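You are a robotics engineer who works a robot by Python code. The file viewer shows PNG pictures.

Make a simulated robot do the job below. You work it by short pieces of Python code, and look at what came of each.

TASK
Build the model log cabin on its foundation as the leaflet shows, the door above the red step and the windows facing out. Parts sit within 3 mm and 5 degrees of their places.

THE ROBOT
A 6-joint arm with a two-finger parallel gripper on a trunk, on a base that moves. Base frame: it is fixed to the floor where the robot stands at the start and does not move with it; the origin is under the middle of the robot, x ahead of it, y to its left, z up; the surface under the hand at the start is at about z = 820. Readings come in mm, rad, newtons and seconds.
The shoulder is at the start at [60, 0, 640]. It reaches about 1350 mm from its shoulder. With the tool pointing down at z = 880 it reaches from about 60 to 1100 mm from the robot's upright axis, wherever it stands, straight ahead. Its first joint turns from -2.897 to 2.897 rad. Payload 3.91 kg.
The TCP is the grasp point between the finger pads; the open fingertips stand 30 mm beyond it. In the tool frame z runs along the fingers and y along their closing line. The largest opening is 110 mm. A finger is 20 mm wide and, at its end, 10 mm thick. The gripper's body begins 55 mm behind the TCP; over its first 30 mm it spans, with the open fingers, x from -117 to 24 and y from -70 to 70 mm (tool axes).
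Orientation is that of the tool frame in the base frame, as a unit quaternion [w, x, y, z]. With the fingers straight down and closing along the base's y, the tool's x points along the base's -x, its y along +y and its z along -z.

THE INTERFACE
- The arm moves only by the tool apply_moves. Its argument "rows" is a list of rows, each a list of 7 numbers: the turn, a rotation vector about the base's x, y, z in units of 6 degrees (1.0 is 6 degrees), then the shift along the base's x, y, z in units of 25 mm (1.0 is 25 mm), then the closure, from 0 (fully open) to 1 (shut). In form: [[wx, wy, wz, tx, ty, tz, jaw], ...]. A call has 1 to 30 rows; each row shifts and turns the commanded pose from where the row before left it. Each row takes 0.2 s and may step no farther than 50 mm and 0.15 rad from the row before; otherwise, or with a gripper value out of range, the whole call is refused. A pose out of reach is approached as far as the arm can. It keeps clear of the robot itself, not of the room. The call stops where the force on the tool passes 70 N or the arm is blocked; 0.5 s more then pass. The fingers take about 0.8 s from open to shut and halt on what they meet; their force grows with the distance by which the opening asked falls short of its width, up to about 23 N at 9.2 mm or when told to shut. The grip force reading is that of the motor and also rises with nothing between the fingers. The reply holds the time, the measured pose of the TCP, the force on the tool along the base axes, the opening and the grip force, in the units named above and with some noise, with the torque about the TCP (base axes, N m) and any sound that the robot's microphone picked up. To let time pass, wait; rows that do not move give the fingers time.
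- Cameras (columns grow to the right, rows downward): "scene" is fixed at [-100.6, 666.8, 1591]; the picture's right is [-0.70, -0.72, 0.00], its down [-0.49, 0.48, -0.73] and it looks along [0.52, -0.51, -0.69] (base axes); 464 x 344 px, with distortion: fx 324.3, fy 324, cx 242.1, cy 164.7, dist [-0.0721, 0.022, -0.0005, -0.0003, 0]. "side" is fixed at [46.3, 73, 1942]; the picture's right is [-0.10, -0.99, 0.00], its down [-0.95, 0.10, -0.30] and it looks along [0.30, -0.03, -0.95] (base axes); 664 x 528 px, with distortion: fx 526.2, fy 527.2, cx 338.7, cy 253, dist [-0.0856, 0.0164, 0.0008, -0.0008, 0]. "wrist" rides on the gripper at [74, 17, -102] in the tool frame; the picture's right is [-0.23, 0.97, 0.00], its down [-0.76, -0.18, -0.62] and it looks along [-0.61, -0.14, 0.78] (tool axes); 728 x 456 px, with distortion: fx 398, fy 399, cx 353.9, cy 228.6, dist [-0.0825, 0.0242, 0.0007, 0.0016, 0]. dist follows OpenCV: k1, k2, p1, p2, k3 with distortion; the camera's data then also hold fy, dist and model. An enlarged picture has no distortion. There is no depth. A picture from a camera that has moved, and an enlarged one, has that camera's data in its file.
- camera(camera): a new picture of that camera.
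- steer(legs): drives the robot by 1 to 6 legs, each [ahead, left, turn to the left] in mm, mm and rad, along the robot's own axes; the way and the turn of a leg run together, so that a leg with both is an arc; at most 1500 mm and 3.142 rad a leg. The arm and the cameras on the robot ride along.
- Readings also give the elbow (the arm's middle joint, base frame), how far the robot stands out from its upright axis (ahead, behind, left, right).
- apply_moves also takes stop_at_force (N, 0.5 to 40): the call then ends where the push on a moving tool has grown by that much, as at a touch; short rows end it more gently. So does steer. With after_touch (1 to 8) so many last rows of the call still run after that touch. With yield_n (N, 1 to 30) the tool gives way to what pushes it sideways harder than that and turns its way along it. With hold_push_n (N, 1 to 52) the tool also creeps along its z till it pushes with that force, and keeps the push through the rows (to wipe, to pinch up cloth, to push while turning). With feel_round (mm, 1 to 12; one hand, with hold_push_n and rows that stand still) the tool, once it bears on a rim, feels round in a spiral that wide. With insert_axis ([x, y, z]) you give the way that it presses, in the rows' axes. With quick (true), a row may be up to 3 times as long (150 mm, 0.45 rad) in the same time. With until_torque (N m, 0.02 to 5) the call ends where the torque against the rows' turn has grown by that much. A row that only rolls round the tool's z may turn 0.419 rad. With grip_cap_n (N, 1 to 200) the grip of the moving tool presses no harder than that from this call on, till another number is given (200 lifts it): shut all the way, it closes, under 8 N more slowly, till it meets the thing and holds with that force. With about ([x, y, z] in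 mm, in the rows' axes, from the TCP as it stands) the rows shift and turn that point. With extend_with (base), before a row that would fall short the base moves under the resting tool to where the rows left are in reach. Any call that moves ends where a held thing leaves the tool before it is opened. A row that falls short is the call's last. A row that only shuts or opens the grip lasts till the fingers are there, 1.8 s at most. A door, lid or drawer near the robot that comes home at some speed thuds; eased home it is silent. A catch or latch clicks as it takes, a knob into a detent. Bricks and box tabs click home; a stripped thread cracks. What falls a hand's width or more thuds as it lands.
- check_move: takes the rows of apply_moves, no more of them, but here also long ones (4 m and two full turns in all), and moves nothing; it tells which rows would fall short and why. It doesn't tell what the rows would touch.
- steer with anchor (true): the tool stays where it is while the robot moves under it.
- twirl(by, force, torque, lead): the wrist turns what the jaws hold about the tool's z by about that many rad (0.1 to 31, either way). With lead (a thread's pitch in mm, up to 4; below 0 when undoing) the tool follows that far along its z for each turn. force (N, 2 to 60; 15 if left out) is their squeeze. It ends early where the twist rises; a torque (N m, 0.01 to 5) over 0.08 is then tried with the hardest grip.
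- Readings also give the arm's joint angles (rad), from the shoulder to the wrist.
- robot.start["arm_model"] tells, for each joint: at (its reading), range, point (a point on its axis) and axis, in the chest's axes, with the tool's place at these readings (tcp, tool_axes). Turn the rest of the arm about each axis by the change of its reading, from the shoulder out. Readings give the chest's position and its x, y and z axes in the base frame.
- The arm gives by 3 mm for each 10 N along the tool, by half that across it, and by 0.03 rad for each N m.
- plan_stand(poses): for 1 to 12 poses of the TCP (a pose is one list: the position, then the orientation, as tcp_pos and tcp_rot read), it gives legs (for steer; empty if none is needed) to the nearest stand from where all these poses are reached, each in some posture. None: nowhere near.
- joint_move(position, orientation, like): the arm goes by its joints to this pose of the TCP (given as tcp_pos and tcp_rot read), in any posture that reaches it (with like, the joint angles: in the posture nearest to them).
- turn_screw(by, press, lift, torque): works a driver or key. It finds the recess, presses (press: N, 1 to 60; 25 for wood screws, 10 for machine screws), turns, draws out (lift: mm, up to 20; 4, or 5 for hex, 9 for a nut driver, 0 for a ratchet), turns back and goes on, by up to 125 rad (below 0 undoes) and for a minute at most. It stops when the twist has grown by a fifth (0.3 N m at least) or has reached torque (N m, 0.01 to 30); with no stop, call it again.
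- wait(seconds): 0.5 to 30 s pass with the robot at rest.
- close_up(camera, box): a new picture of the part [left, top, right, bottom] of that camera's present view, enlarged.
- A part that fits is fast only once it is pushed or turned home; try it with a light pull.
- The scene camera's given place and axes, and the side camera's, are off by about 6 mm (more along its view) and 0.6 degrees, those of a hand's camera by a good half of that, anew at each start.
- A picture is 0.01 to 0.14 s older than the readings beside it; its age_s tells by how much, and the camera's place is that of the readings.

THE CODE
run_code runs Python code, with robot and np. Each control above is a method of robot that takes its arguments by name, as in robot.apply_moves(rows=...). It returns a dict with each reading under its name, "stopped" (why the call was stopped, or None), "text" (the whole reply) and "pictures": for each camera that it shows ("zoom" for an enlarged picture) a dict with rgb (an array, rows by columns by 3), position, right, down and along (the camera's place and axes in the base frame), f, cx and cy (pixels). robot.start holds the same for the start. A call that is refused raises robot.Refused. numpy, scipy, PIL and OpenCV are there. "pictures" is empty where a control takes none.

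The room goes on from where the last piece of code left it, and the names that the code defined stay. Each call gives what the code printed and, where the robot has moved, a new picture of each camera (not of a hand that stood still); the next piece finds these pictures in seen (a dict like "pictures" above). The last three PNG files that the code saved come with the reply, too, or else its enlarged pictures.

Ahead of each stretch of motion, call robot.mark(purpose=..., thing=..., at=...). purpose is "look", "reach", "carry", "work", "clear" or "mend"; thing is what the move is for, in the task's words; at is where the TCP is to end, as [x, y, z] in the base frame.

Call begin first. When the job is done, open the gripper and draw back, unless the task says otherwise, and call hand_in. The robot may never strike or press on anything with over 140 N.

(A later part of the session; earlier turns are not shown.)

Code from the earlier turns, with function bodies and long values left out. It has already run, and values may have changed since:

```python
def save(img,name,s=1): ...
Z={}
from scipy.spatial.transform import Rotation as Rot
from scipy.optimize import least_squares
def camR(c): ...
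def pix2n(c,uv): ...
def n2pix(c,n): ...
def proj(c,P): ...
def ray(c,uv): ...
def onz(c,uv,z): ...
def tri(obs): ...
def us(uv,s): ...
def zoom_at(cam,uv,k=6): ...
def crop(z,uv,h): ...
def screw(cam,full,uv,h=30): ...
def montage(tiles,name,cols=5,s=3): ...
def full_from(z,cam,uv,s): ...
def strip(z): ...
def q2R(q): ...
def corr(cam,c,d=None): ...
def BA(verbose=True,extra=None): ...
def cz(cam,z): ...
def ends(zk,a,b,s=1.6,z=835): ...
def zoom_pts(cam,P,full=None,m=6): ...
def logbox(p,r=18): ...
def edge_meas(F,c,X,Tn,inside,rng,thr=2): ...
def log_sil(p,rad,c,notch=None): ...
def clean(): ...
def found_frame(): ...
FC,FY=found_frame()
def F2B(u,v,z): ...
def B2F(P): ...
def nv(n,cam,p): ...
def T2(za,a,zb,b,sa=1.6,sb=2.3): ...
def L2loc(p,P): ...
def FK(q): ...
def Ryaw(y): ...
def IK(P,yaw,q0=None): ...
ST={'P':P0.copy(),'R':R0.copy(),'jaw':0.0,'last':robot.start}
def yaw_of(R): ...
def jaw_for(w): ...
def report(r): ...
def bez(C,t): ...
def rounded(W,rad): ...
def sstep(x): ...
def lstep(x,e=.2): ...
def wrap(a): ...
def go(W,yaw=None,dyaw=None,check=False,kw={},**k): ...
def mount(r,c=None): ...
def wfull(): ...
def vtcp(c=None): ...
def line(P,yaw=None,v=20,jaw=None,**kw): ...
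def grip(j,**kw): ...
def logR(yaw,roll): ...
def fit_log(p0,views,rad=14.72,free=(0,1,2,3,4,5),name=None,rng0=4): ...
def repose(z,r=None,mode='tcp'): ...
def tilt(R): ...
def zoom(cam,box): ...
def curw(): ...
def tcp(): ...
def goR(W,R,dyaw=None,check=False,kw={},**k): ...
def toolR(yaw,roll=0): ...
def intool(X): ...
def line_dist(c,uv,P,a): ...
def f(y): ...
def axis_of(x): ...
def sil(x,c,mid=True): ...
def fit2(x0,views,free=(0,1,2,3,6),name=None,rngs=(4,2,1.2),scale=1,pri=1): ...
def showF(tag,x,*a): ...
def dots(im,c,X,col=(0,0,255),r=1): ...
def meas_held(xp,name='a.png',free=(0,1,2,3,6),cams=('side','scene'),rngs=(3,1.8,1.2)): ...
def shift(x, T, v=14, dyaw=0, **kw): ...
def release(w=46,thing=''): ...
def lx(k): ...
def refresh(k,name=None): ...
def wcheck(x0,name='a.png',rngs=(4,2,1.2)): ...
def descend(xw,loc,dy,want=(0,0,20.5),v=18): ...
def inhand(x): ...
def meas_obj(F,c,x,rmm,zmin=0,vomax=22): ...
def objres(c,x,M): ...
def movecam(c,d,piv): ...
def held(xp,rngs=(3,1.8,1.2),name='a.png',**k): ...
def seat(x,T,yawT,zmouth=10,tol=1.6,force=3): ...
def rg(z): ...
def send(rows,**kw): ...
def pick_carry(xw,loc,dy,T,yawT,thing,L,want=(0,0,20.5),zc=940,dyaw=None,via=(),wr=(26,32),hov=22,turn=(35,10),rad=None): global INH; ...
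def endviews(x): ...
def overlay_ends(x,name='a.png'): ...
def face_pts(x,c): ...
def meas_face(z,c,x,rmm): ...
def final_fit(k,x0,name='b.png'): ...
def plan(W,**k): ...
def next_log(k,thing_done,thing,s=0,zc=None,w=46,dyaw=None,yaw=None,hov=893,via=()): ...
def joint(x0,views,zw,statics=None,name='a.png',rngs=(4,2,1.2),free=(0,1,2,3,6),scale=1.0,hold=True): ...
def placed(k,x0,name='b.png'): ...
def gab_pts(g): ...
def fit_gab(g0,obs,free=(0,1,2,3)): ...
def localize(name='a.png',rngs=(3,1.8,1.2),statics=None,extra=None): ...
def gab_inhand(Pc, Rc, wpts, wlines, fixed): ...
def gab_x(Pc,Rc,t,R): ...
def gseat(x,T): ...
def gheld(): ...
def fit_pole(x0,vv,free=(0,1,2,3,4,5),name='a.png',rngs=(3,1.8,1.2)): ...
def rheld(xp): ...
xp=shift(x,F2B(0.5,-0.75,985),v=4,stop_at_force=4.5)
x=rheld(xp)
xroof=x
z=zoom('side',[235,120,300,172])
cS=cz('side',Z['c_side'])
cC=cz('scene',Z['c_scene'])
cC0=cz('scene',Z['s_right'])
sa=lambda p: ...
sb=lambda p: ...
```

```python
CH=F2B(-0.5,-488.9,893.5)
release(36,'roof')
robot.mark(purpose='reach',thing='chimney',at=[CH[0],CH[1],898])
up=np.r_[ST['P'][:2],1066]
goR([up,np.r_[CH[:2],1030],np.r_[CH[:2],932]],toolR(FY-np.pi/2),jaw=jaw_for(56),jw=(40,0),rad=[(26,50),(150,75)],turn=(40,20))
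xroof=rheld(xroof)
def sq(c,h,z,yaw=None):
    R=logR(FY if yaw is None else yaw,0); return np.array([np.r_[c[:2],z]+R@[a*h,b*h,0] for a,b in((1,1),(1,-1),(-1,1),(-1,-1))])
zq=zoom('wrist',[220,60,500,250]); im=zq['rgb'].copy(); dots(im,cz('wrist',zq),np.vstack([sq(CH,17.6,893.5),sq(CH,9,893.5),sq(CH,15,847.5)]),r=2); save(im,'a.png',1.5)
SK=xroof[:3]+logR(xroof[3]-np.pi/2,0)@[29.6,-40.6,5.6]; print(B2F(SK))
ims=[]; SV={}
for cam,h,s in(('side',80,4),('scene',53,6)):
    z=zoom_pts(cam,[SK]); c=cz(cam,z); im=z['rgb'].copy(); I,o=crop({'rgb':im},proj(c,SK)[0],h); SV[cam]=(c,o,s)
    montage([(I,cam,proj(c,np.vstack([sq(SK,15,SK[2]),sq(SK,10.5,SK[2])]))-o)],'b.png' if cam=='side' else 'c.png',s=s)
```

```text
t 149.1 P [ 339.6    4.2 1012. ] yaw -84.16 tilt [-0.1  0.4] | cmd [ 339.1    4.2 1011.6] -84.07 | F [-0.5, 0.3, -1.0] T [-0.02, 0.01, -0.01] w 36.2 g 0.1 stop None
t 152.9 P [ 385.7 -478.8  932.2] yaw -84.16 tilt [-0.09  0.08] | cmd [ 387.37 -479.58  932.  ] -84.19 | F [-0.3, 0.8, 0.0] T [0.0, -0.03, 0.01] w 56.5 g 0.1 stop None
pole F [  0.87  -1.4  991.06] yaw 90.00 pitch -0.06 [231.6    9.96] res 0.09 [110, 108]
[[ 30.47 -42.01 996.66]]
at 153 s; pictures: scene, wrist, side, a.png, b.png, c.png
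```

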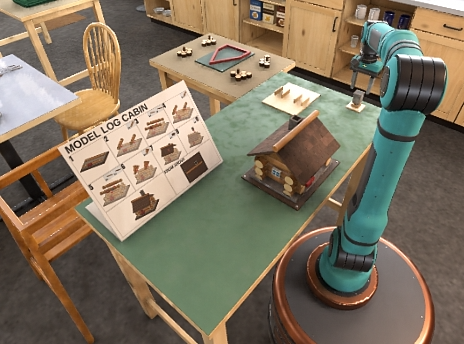

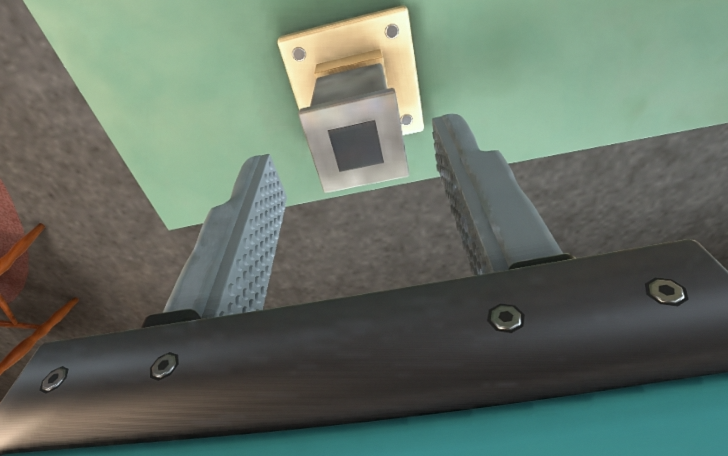

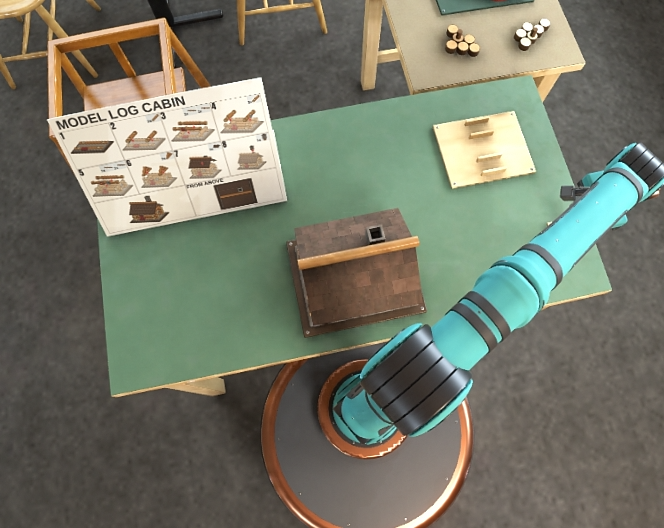

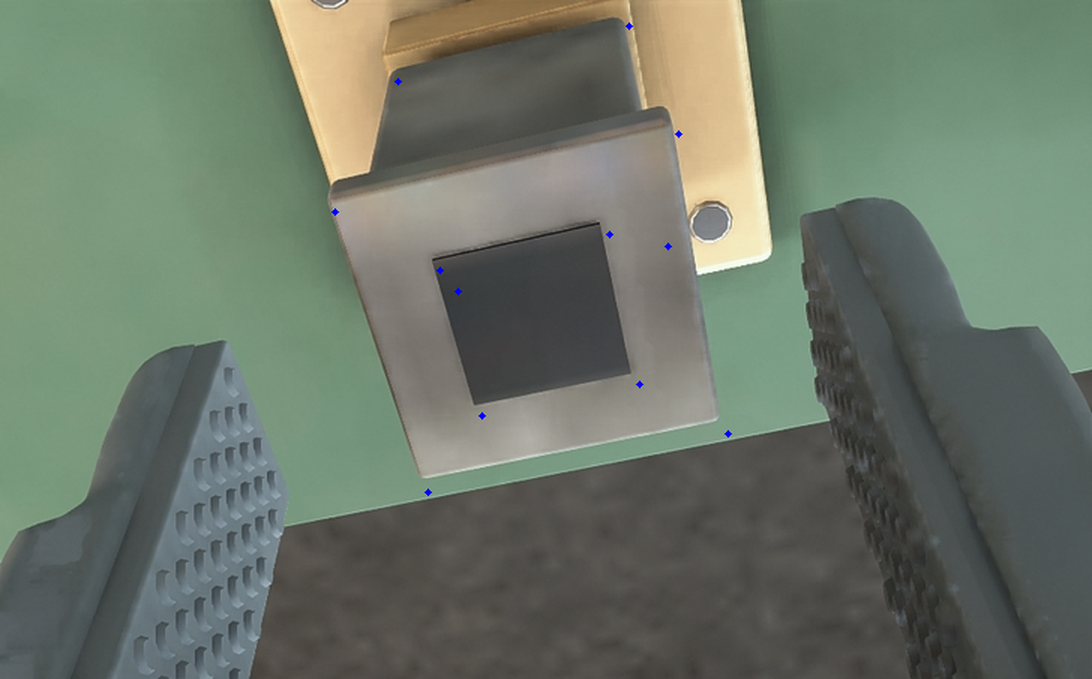

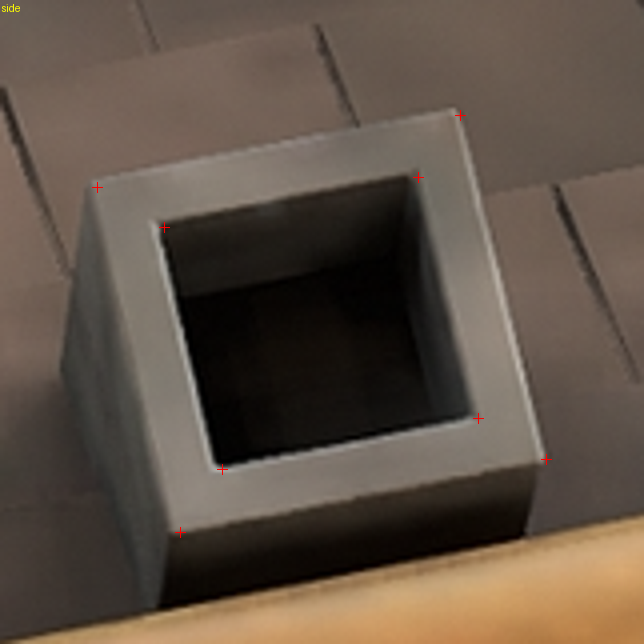

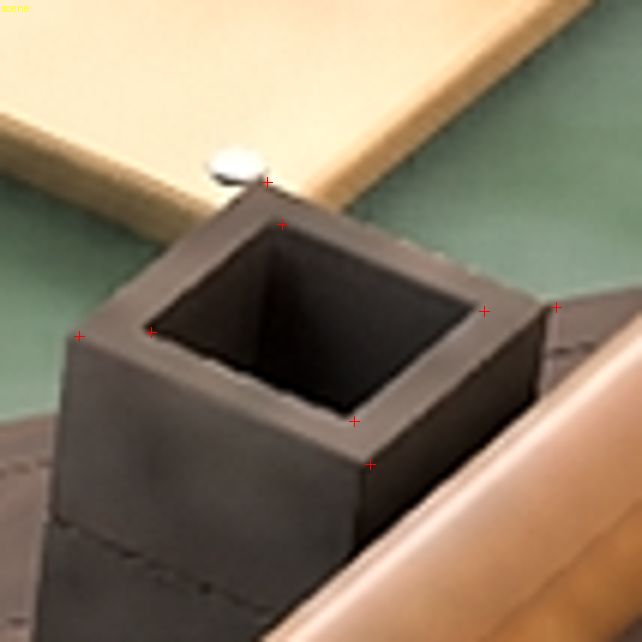

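```python
H4=[]
for a,b in (((159,222),(143,329)),((416,174),(277,222)),((217,467),(348,417)),((475,418),(478,308))):
    P,e=tri([(SV['side'][0],us(a,4)+SV['side'][1]),(SV['scene'][0],us(b,6)+SV['scene'][1])]); H4.append(P); print(B2F(P)[0],e)
SK=np.mean(H4,0); print('socket',B2F(SK))
def chim_pts(y,h,dz):
    R=Rot.from_rotvec(y[3:6]).as_matrix()@logR(FY,0); return np.array([y[:3]+R@[a*h,b*h,dz] for a,b in((1,1),(1,-1),(-1,1),(-1,-1))])
def fit_chim(y0,c,inner,outer,s):
    G=np.vstack([chim_pts(y0,9,.3),chim_pts(y0,17.7,0)]); uv=us(list(inner)+list(outer),s)
    idx=[int(np.argmin(np.linalg.norm(proj(c,G[:4])-p,axis=1))) for p in uv[:len(inner)]]+[4+int(np.argmin(np.linalg.norm(proj(c,G[4:])-p,axis=1))) for p in uv[len(inner):]]
    def f(y):
        G=np.vstack([chim_pts(y,9,.3),chim_pts(y,y[6],0)])[idx]
        return np.r_[((proj(c,G)-uv)/c['f']*130).ravel()/.15,(y[:3]-y0[:3])/3,(y[3:6]-y0[3:6])/.012,(y[6]-17.7)/.3]
    r=least_squares(f,np.r_[y0[:6],17.7]); print('chim',intool(r.x[:3]),np.degrees(r.x[3:6]),r.x[6],np.abs(r.fun[:-7]).max()*.15); return r.x
yc=fit_chim(np.r_[CH,0,0,0],cz('wrist',zq),[(432,259),(600,222),(473,405),(630,373)],[(330,198),(671,121),(422,478),(719,419)],1.5)
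loc=intool(yc[:3]); d=ST['R']@(loc-[0,0,5.5]); goR([ST['P']+d],ST['R'],v=16,ramp=1.5)
zq=zoom('wrist',[220,80,500,280]); im=zq['rgb'].copy(); dots(im,cz('wrist',zq),np.vstack([chim_pts(yc,9,.3),chim_pts(yc,17.7,0)]),r=2); save(im,'a.png',1.5); print(intool(yc[:3]))
```

```text
[ 41.53 -31.13 996.9 ] [0.08, 0.08]
[ 41.33 -52.3  996.8 ] [0.08, 0.08]
[ 20.25 -30.99 997.22] [0.15, 0.15]
[ 20.22 -52.11 997.02] [0.24, 0.24]
socket [[ 30.83 -41.63 996.99]]
chim [-0.12  1.01 40.62] [ 0.21  0.16 -0.26] 17.57587670431528 0.1372981324769689
t 154.3 P [ 388.6 -477.9  897.8] yaw -84.16 tilt [-0.09  0.08] | cmd [ 388.39 -479.6   896.88] -84.19 | F [0.2, 0.3, -0.1] T [-0.01, -0.02, 0.0] w 56.5 g 0.2 stop None
[-0.77 -2.02  6.22]
at 154 s; pictures: scene, wrist, side, a.png
```

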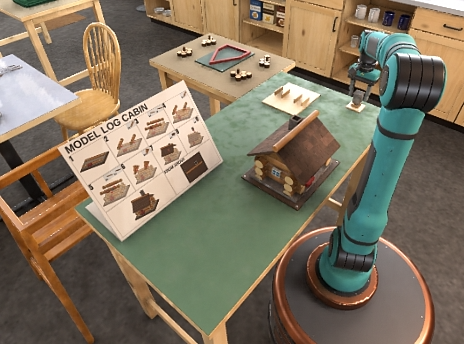

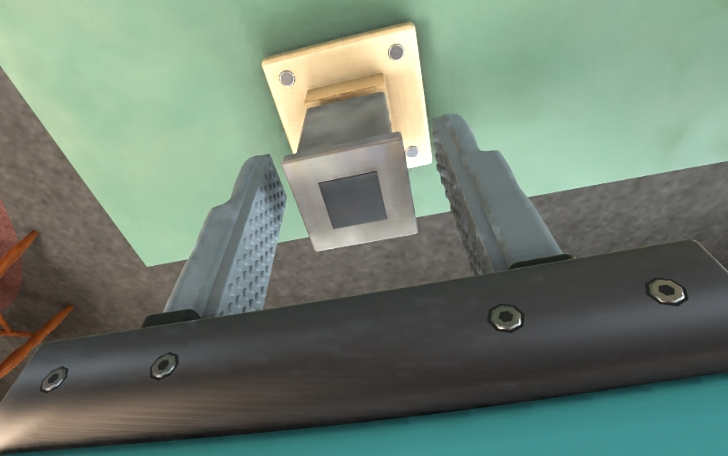

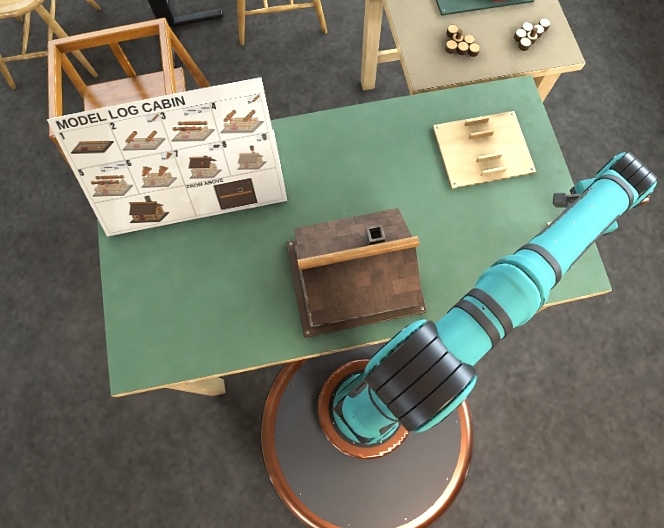

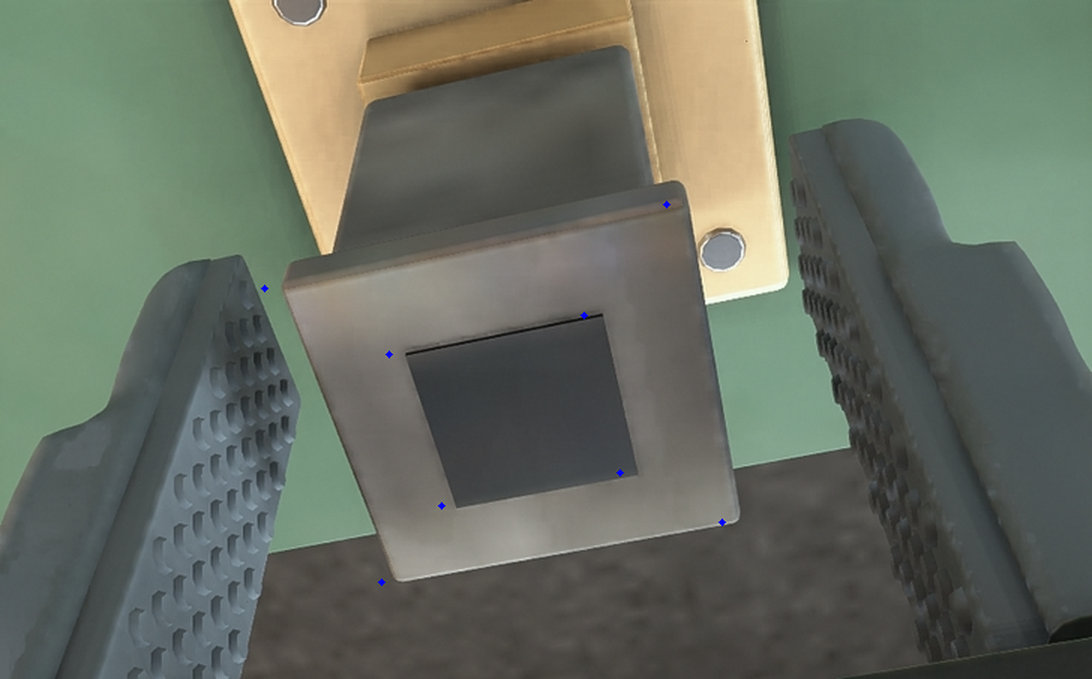

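```python
r=grip(1.0)
if 26<r['width']<39:
    INH=np.array([-1.0,0,6.2]); TC=SK+[0,0,46.0]; Rp=toolR(FY-np.pi/2); H=TC+[0,0,32]-Rp@INH
    robot.mark(purpose='carry',thing='chimney',at=(TC-Rp@INH).tolist())
    goR([np.r_[ST['P'][:2],1112],np.r_[H[:2],1112],H],Rp,rad=[(165,170),(70,22)],turn=(40,20))
    P_,R_=tcp(); yc=np.r_[P_+R_@INH,0,0,0]; print(B2F(yc[:3]))
    zq=zoom('wrist',[230,0,500,280]); im=zq['rgb'].copy(); dots(im,cz('wrist',zq),np.vstack([chim_pts(yc,9,.3),sq(SK,10.6,SK[2]),sq(SK,15,SK[2])]),r=1); save(im,'a.png',2)
    for cam,h,s in(('side',130,3),('scene',95,4)):
        Pm=SK+[0,0,30]; z=zoom_pts(cam,[Pm]); c=cz(cam,z); I,o=crop(z,proj(c,Pm)[0],h); SV[cam]=(c,o,s)
        montage([(I,cam,proj(c,np.vstack([chim_pts(yc,15,-46),chim_pts(yc,9.3,-66)]))-o)],'b.png' if cam=='side' else 'c.png',s=s)
```

```text
t 155.3 P [ 388.8 -478.3  897.4] yaw -84.09 tilt [0.07 0.25] | cmd [ 388.39 -479.6   896.88] -84.19 | F [-0.2, 0.1, 0.7] T [-0.01, -0.02, -0.02] w 35.1 g 22.7 stop None
t 159.3 P [ 372.5  -28.4 1082.5] yaw -84.09 tilt [-0.02  0.32] | cmd [ 373.2   -30.44 1081.19] -84.19 | F [0.5, 0.2, -0.3] T [0.03, 0.01, 0.0] w 35.1 g 23.4 stop None
[[  30.31  -39.53 1076.3 ]]
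at 159 s; pictures: scene, wrist, side, a.png, b.png, c.png
```

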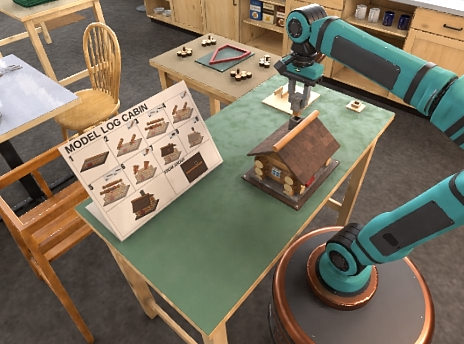

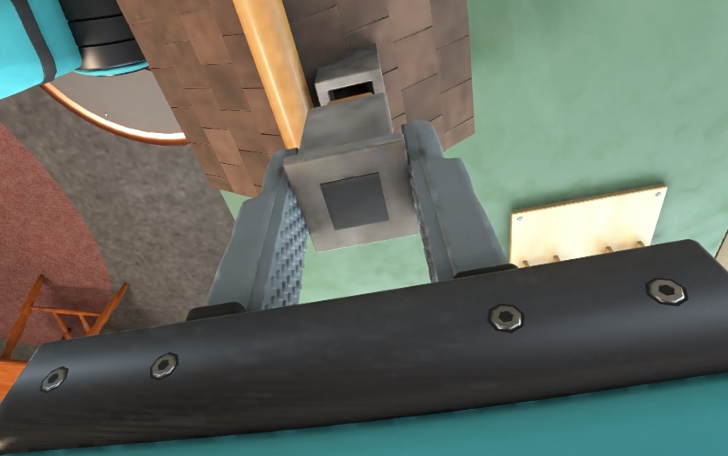

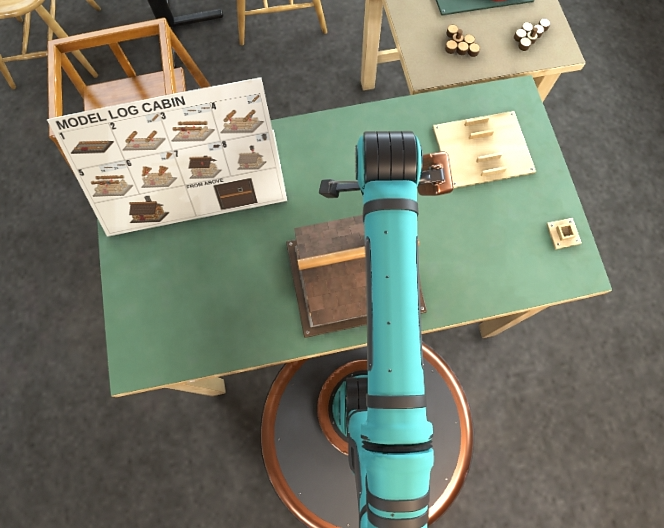

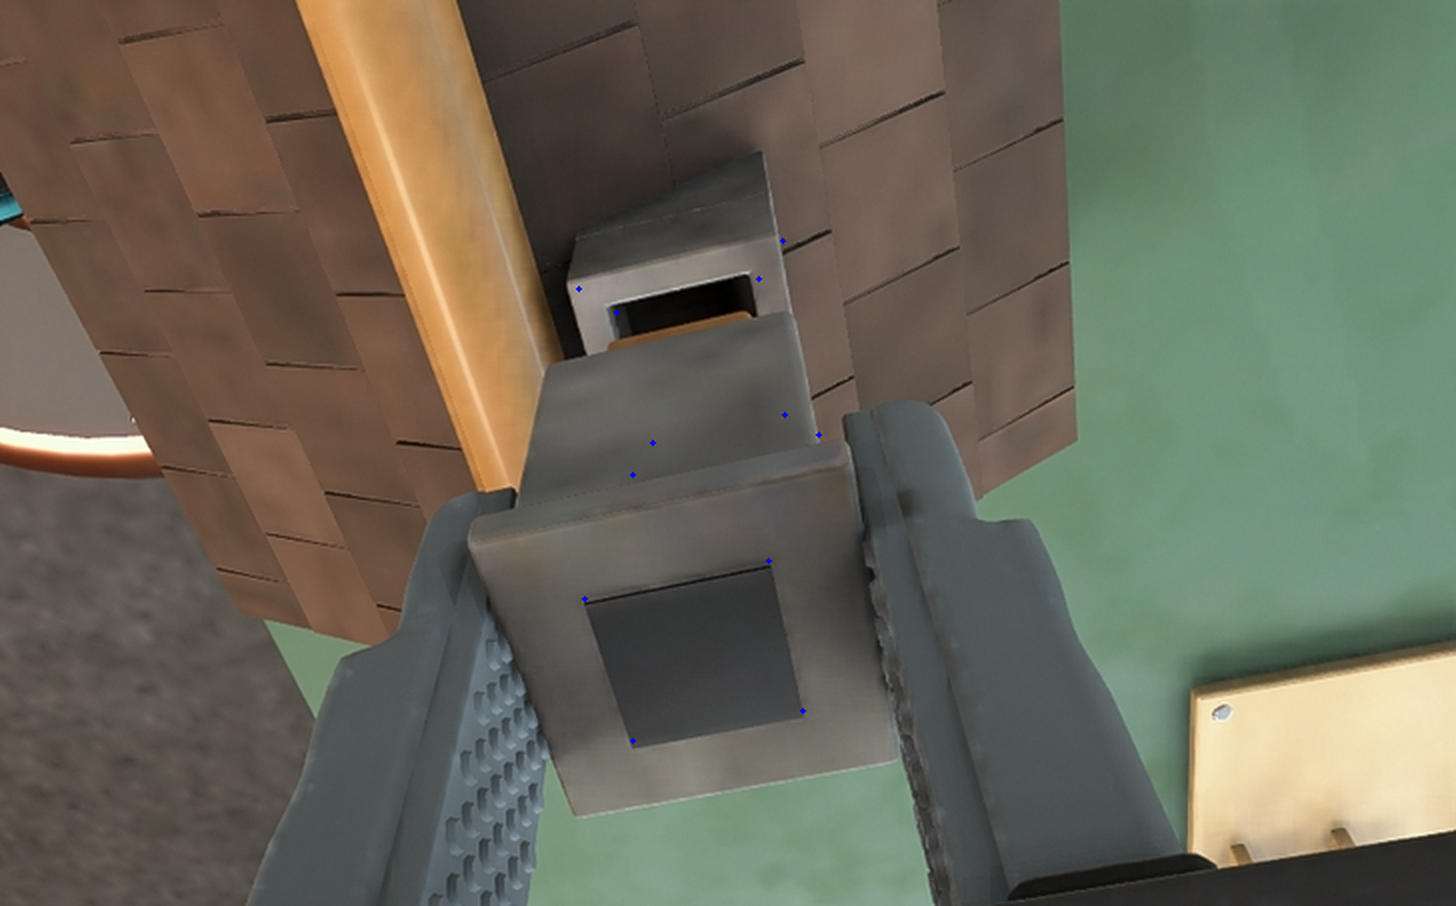

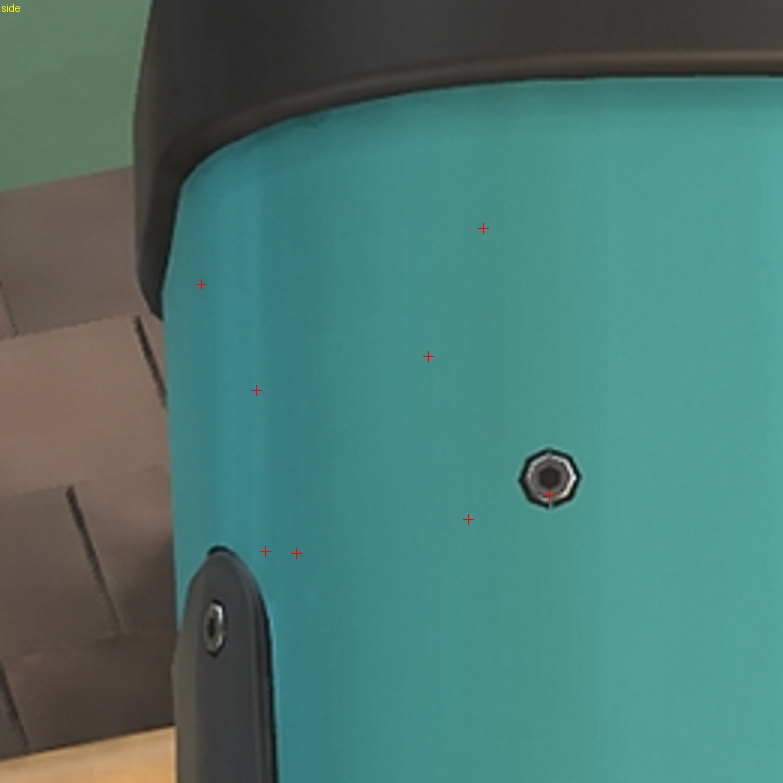

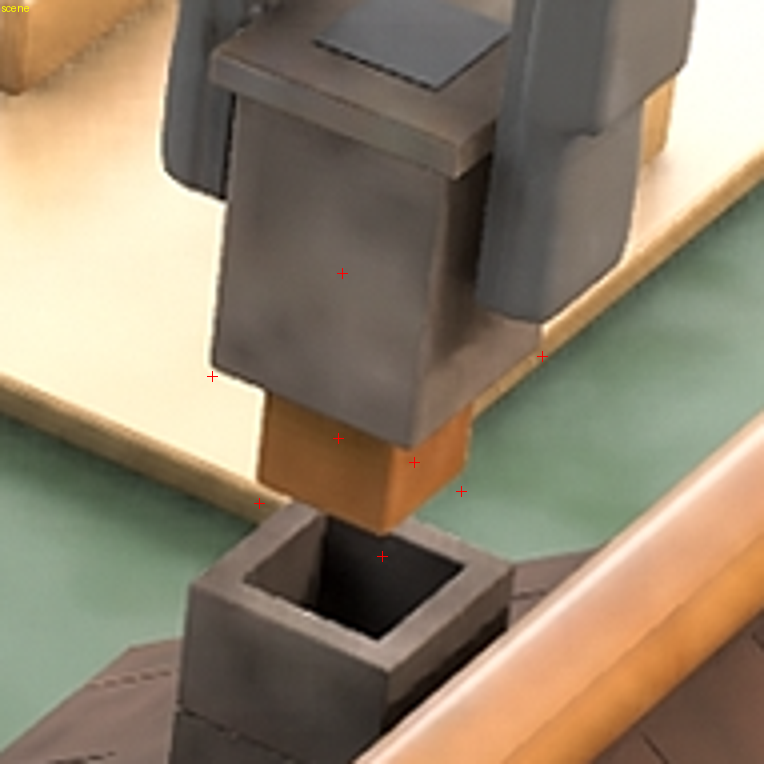

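```python
def solve_chim(zq,sw,wobs,sobs,y0,shape=None):
    piv,Rt=tcp(); c0=cz('wrist',zq); cs,o,s=SV['scene']
    def pts(y):
        return {'dark':chim_pts(y,9,.3),'cap':chim_pts(y,17.7,0),'body':chim_pts(y,15,-y[6]),'peg':chim_pts(y,y[7],-y[8]),'sock':sq(SK,15,SK[2]),'hole':sq(SK,10.6,SK[2])}
    def f(y):
        D=pts(y); c=movecam(c0,y[9:],piv); r=[]
        for k,i,uv in wobs: X=D[k][i]; r+=list((proj(c,X)[0]-us(uv,sw))/c['f']*((X-c['position'])@c['along'])/(.15 if k in('dark','hole','sock') else .3))
        for k,i,uv in sobs: X=D[k][i]; r+=list((proj(cs,X)[0]-us(uv,s)-o)/cs['f']*((X-cs['position'])@cs['along'])/.35)
        pr=(y[6:9]-[46,9.3,64])/[1.5,.6,3] if shape is None else (y[6:9]-shape)/.05
        return np.r_[r,(y[:3]-y0[:3])/4,y[3:6]/.015,pr,y[9:12]/1.5,y[12:]/.003]
    r=least_squares(f,np.r_[y0[:6],46,9.3,64,np.zeros(6)]); y=r.x; E=pts(y)['peg'].mean(0)
    print('top',B2F(y[:3])[0],'rot',np.degrees(y[3:6]),'shape',y[6:9],'camd',y[9:12],np.degrees(y[12:]),'max res',np.abs(r.fun).max().round(2)); print('peg end',B2F(E)[0],'minus socket',B2F(E)[0]-B2F(SK)[0]); return y,E
wobs=[('dark',2,(585,602)),('dark',0,(770,566)),('dark',3,(633,748)),('dark',1,(804,716)),('body',2,(548,363)),('body',0,(791,310)),('peg',2,(607,341)),('peg',0,(751,309)),('sock',2,(567,281)),('sock',0,(779,232)),('hole',2,(607,306)),('hole',0,(750,271))]
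sobs=[('body',0,(210,364)),('body',2,(411,449)),('body',3,(541,347)),('peg',0,(255,479)),('peg',2,(383,536)),('peg',3,(468,470)),('cap',0,(211,53)),('cap',2,(459,146)),('dark',0,(314,42)),('dark',2,(436,84)),('hole',0,(243,581)),('hole',2,(378,640)),('hole',3,(466,567))]
ych,E=solve_chim(zq,2,wobs,sobs,yc)
```

```text
top [  31.61  -40.38 1077.29] rot [ 0.08  0.47 -0.29] shape [46.12  9.76 64.16] camd [ 1.17 -1.5  -1.15] [-0.04  0.1  -0.  ] max res 3.11
peg end [  31.1   -40.25 1013.13] minus socket [ 0.26  1.39 16.14]
at 159 s; pictures: none, as the robot has not moved
```

```python
SHAPE=ych[6:9].copy()
def chim_views(yc):
    global zq
    zq=zoom('wrist',[260,40,450,250]); save(zq['rgb'],'a.png',2)
    Pm=SK+[0,0,24]; z=zoom_pts('scene',[Pm]); c=cz('scene',z); I,o=crop(z,proj(c,Pm)[0],85); SV['scene']=(c,o,5)
    montage([(I,'scene',[])],'b.png',s=5)
d=(SK+[0,0,3])-E; d[:2]*=.8
P1=tcp()[0]; goR([ST['P']+d],Rot.from_rotvec([0,0,np.radians(.2)]).as_matrix()@ST['R'],v=8,ramp=1.5)
yc=ych.copy(); yc[:3]+=d; chim_views(yc)
```

```text
t 160.4 P [ 374.   -31.5 1069. ] yaw -84.09 tilt [-0.01  0.16] | cmd [ 373.1   -31.57 1068.04] -83.99 | F [0.1, -0.1, 0.3] T [-0.02, -0.02, -0.01] w 35.1 g 23.1 stop None
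at 160 s; pictures: scene, wrist, side, a.png, b.png
```

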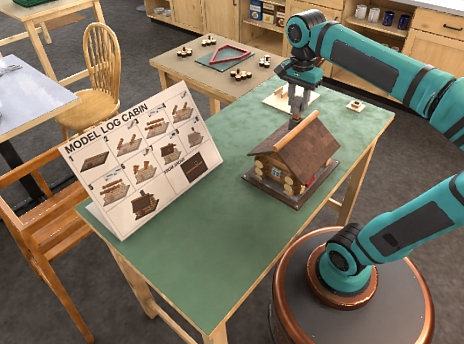

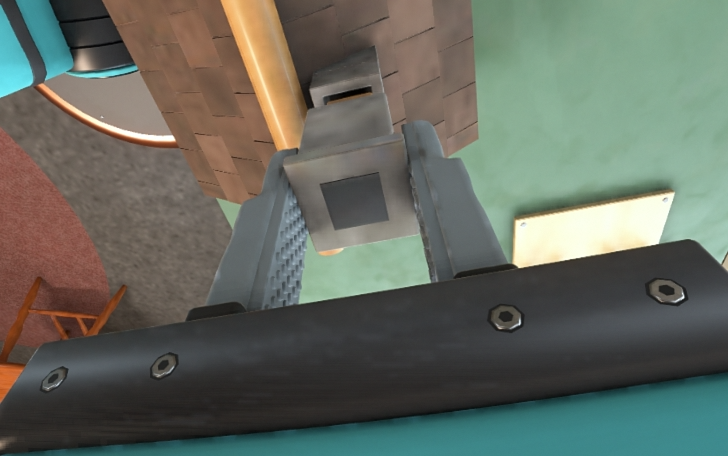

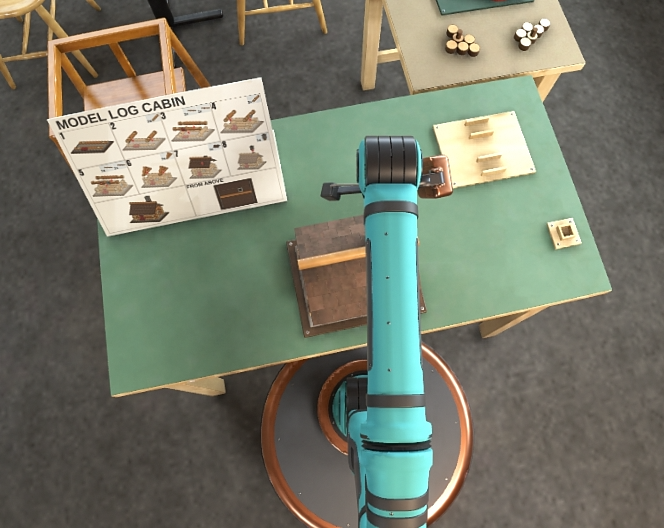

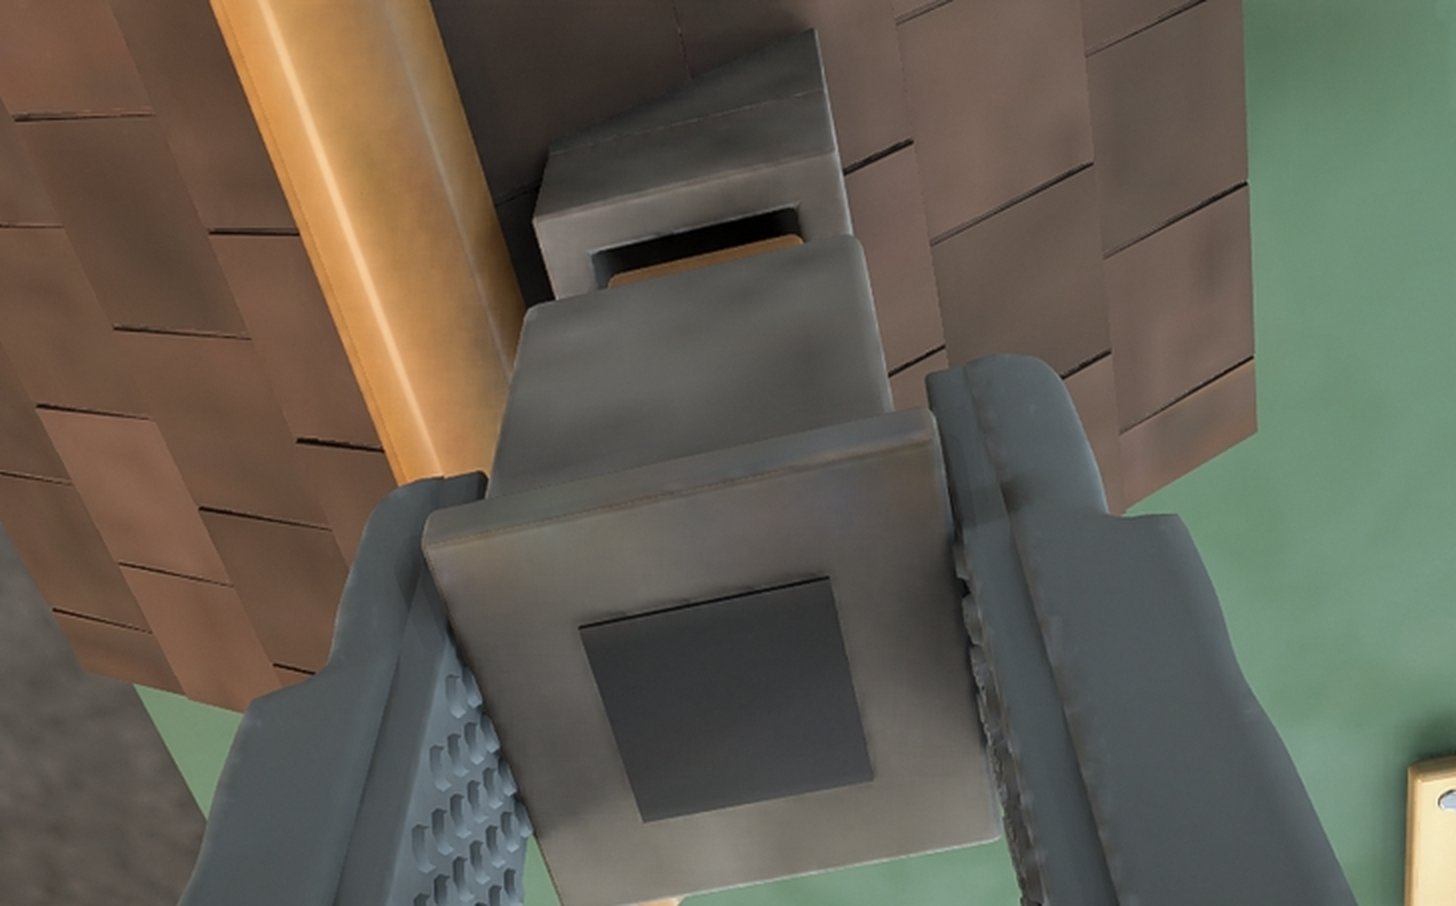

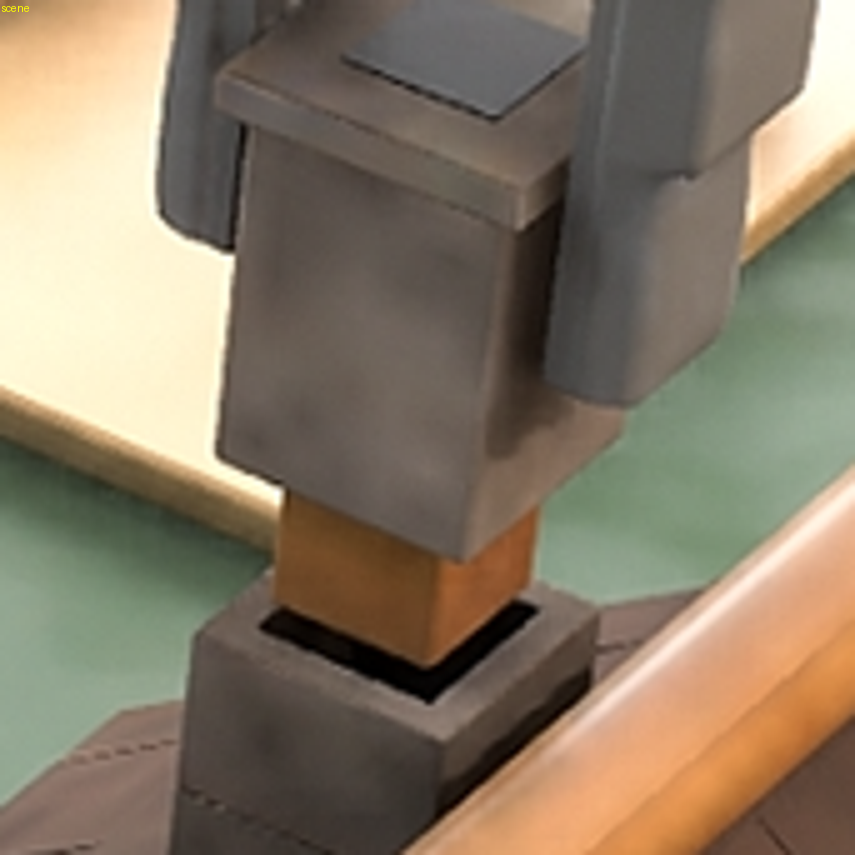

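```python
wobs=[('dark',2,(580,627)),('dark',0,(830,576)),('dark',3,(645,822)),('dark',1,(875,779)),('body',2,(527,309)),('body',0,(857,233)),('peg',2,(608,277)),('peg',0,(803,232)),('sock',2,(533,220)),('sock',0,(838,150)),('hole',2,(589,252)),('hole',0,(799,204))]
sobs=[('body',0,(214,456)),('body',2,(463,563)),('body',3,(625,432)),('peg',0,(271,601)),('peg',2,(427,670)),('peg',3,(533,586)),('cap',0,(215,71)),('cap',2,(522,190)),('dark',0,(342,57)),('dark',2,(495,115)),('hole',0,(258,628)),('hole',2,(430,704)),('hole',3,(541,609))]
ych,E=solve_chim(zq,2,wobs,sobs,yc)
```

```text
top [  32.04  -42.5  1064.  ] rot [-0.12  0.45 -0.12] shape [46.19  9.73 64.65] camd [ 0.2  -0.6  -1.28] [0.01 0.11 0.04] max res 2.91
peg end [ 31.52 -42.58 999.35] minus socket [ 0.69 -0.95  2.36]
at 160 s; pictures: none, as the robot has not moved
```

```python
lat=F2B(-0.5,0.65,0)-F2B(0,0,0)
rows=[np.r_[0,0,0,(lat+[0,0,-.3])/25,1],np.r_[0,0,0,0,0,-1.0/25,1],np.r_[0,0,0,0,0,-2.2/25,1]]+[np.r_[0,0,0,0,0,-4/25,1]]*4+[np.r_[0,0,0,0,0,-2.5/25,1],np.r_[0,0,0,0,0,-1.5/25,1]]
z0=tcp()[0][2]; r=send(rows,stop_at_force=3); print('went down',z0-r['tcp_pos'][2]); chim_views(ych)
```

```text
t 162.8 P [ 372.2  -30.8 1048.7] yaw -84.09 tilt [0.07 0.25] | cmd [ 372.2  -30.8 1048.7] -84.09 | F [-0.3, 0.0, 0.5] T [0.04, 0.0, 0.05] w 35.1 g 22.8 stop stopped in row 9: the force on the tool changed by as much as was asked; the commanded pose now lies on the row's line, as far along as the tool got
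went down 20.299999999999955
at 163 s; pictures: scene, wrist, side, a.png, b.png
```

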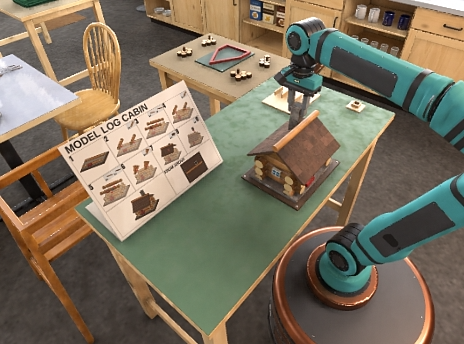

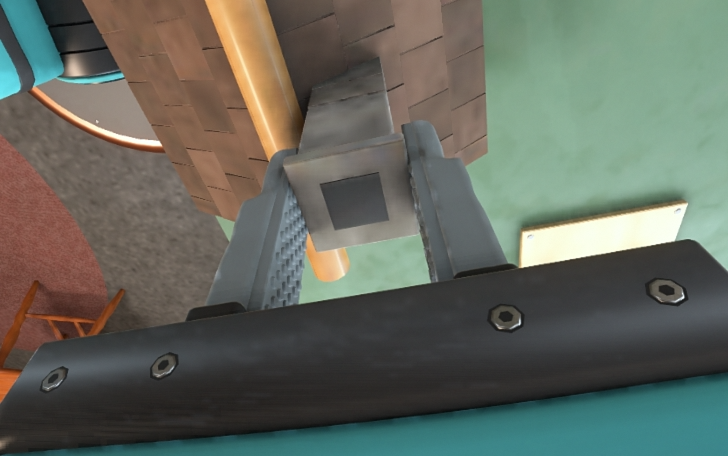

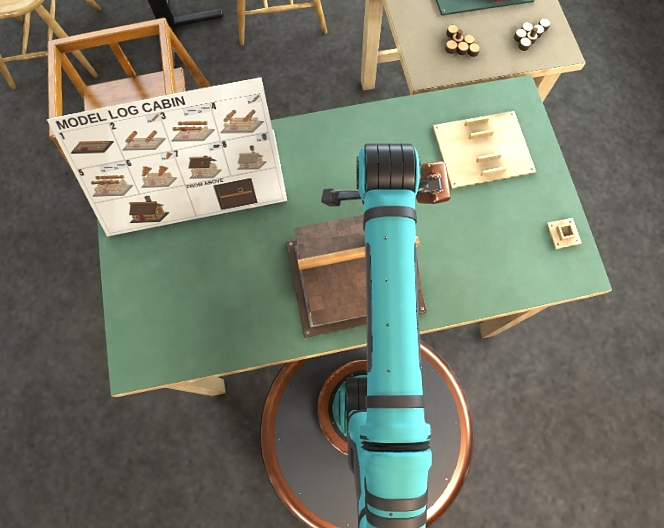

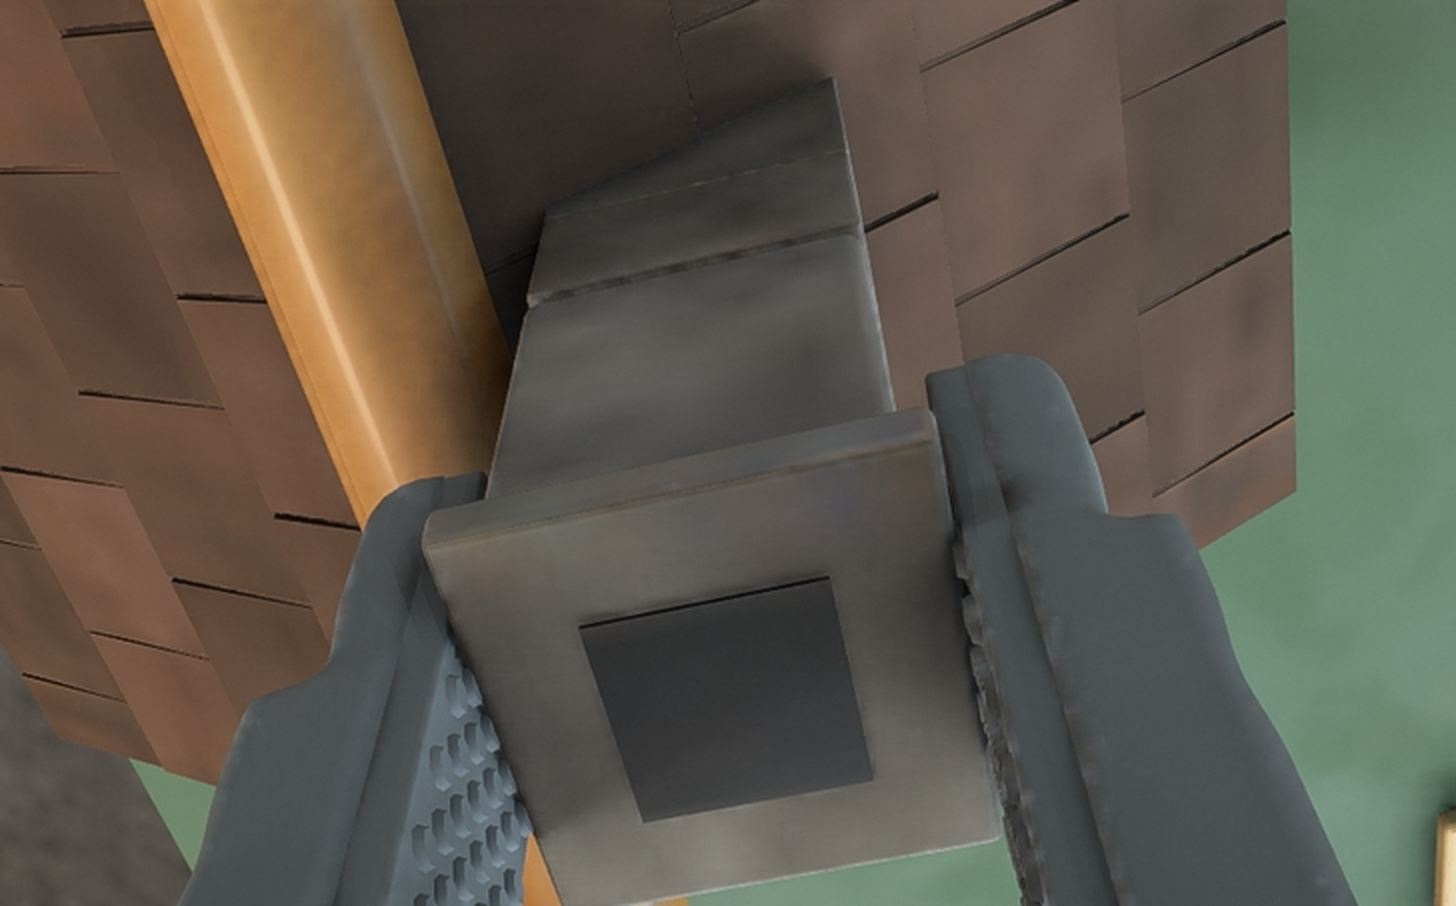

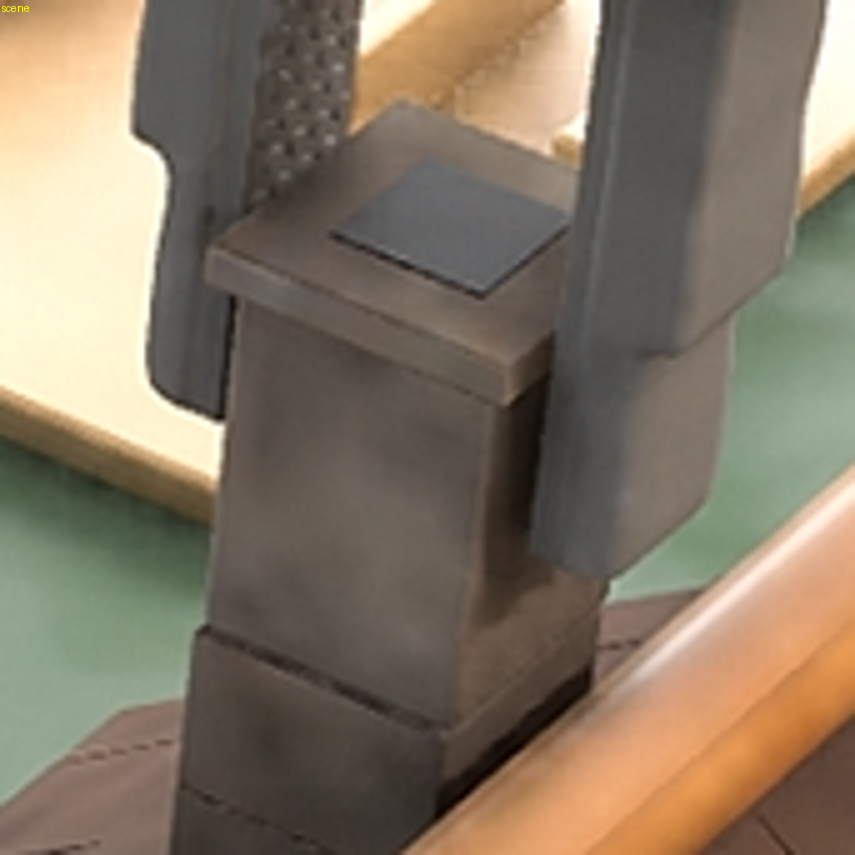

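```python
yc=ych.copy(); yc[2]-=20.5
wobs=[('dark',2,(580,627)),('dark',0,(830,576)),('dark',3,(645,822)),('dark',1,(875,779)),('body',2,(527,309)),('body',0,(857,233)),('sock',2,(527,298)),('sock',0,(861,221))]
sobs=[('cap',0,(206,246)),('cap',2,(507,366)),('cap',1,(402,100)),('dark',0,(330,233)),('dark',2,(481,293)),('dark',1,(428,160)),('body',0,(206,622)),('body',2,(453,728))]
ych,E=solve_chim(zq,2,wobs,sobs,yc,shape=np.array([46.15,9.73,64.5]))
```

```text
top [  30.87  -42.39 1043.99] rot [ 0.1   0.61 -0.16] shape [46.14  9.73 64.5 ] camd [ 0.85 -1.08 -0.62] [ 0.02  0.04 -0.03] max res 1.82
peg end [ 30.19 -42.21 979.5 ] minus socket [ -0.64  -0.58 -17.49]
at 163 s; pictures: none, as the robot has not moved
```

```python
lat=F2B(0,1.4,0)-F2B(0,0,0)
r=send([np.r_[0,0,0,(lat*.5+[0,0,-.25])/25,1]]*2); chim_views(ych)
```

```text
t 163.4 P [ 373.1  -30.3 1048.1] yaw -84.09 tilt [-0.09  0.08] | cmd [ 372.06  -29.41 1048.2 ] -83.99 | F [-0.1, -0.3, 1.5] T [-0.02, -0.01, -0.01] w 35.1 g 23.1 stop None
at 163 s; pictures: scene, wrist, side, a.png, b.png
```

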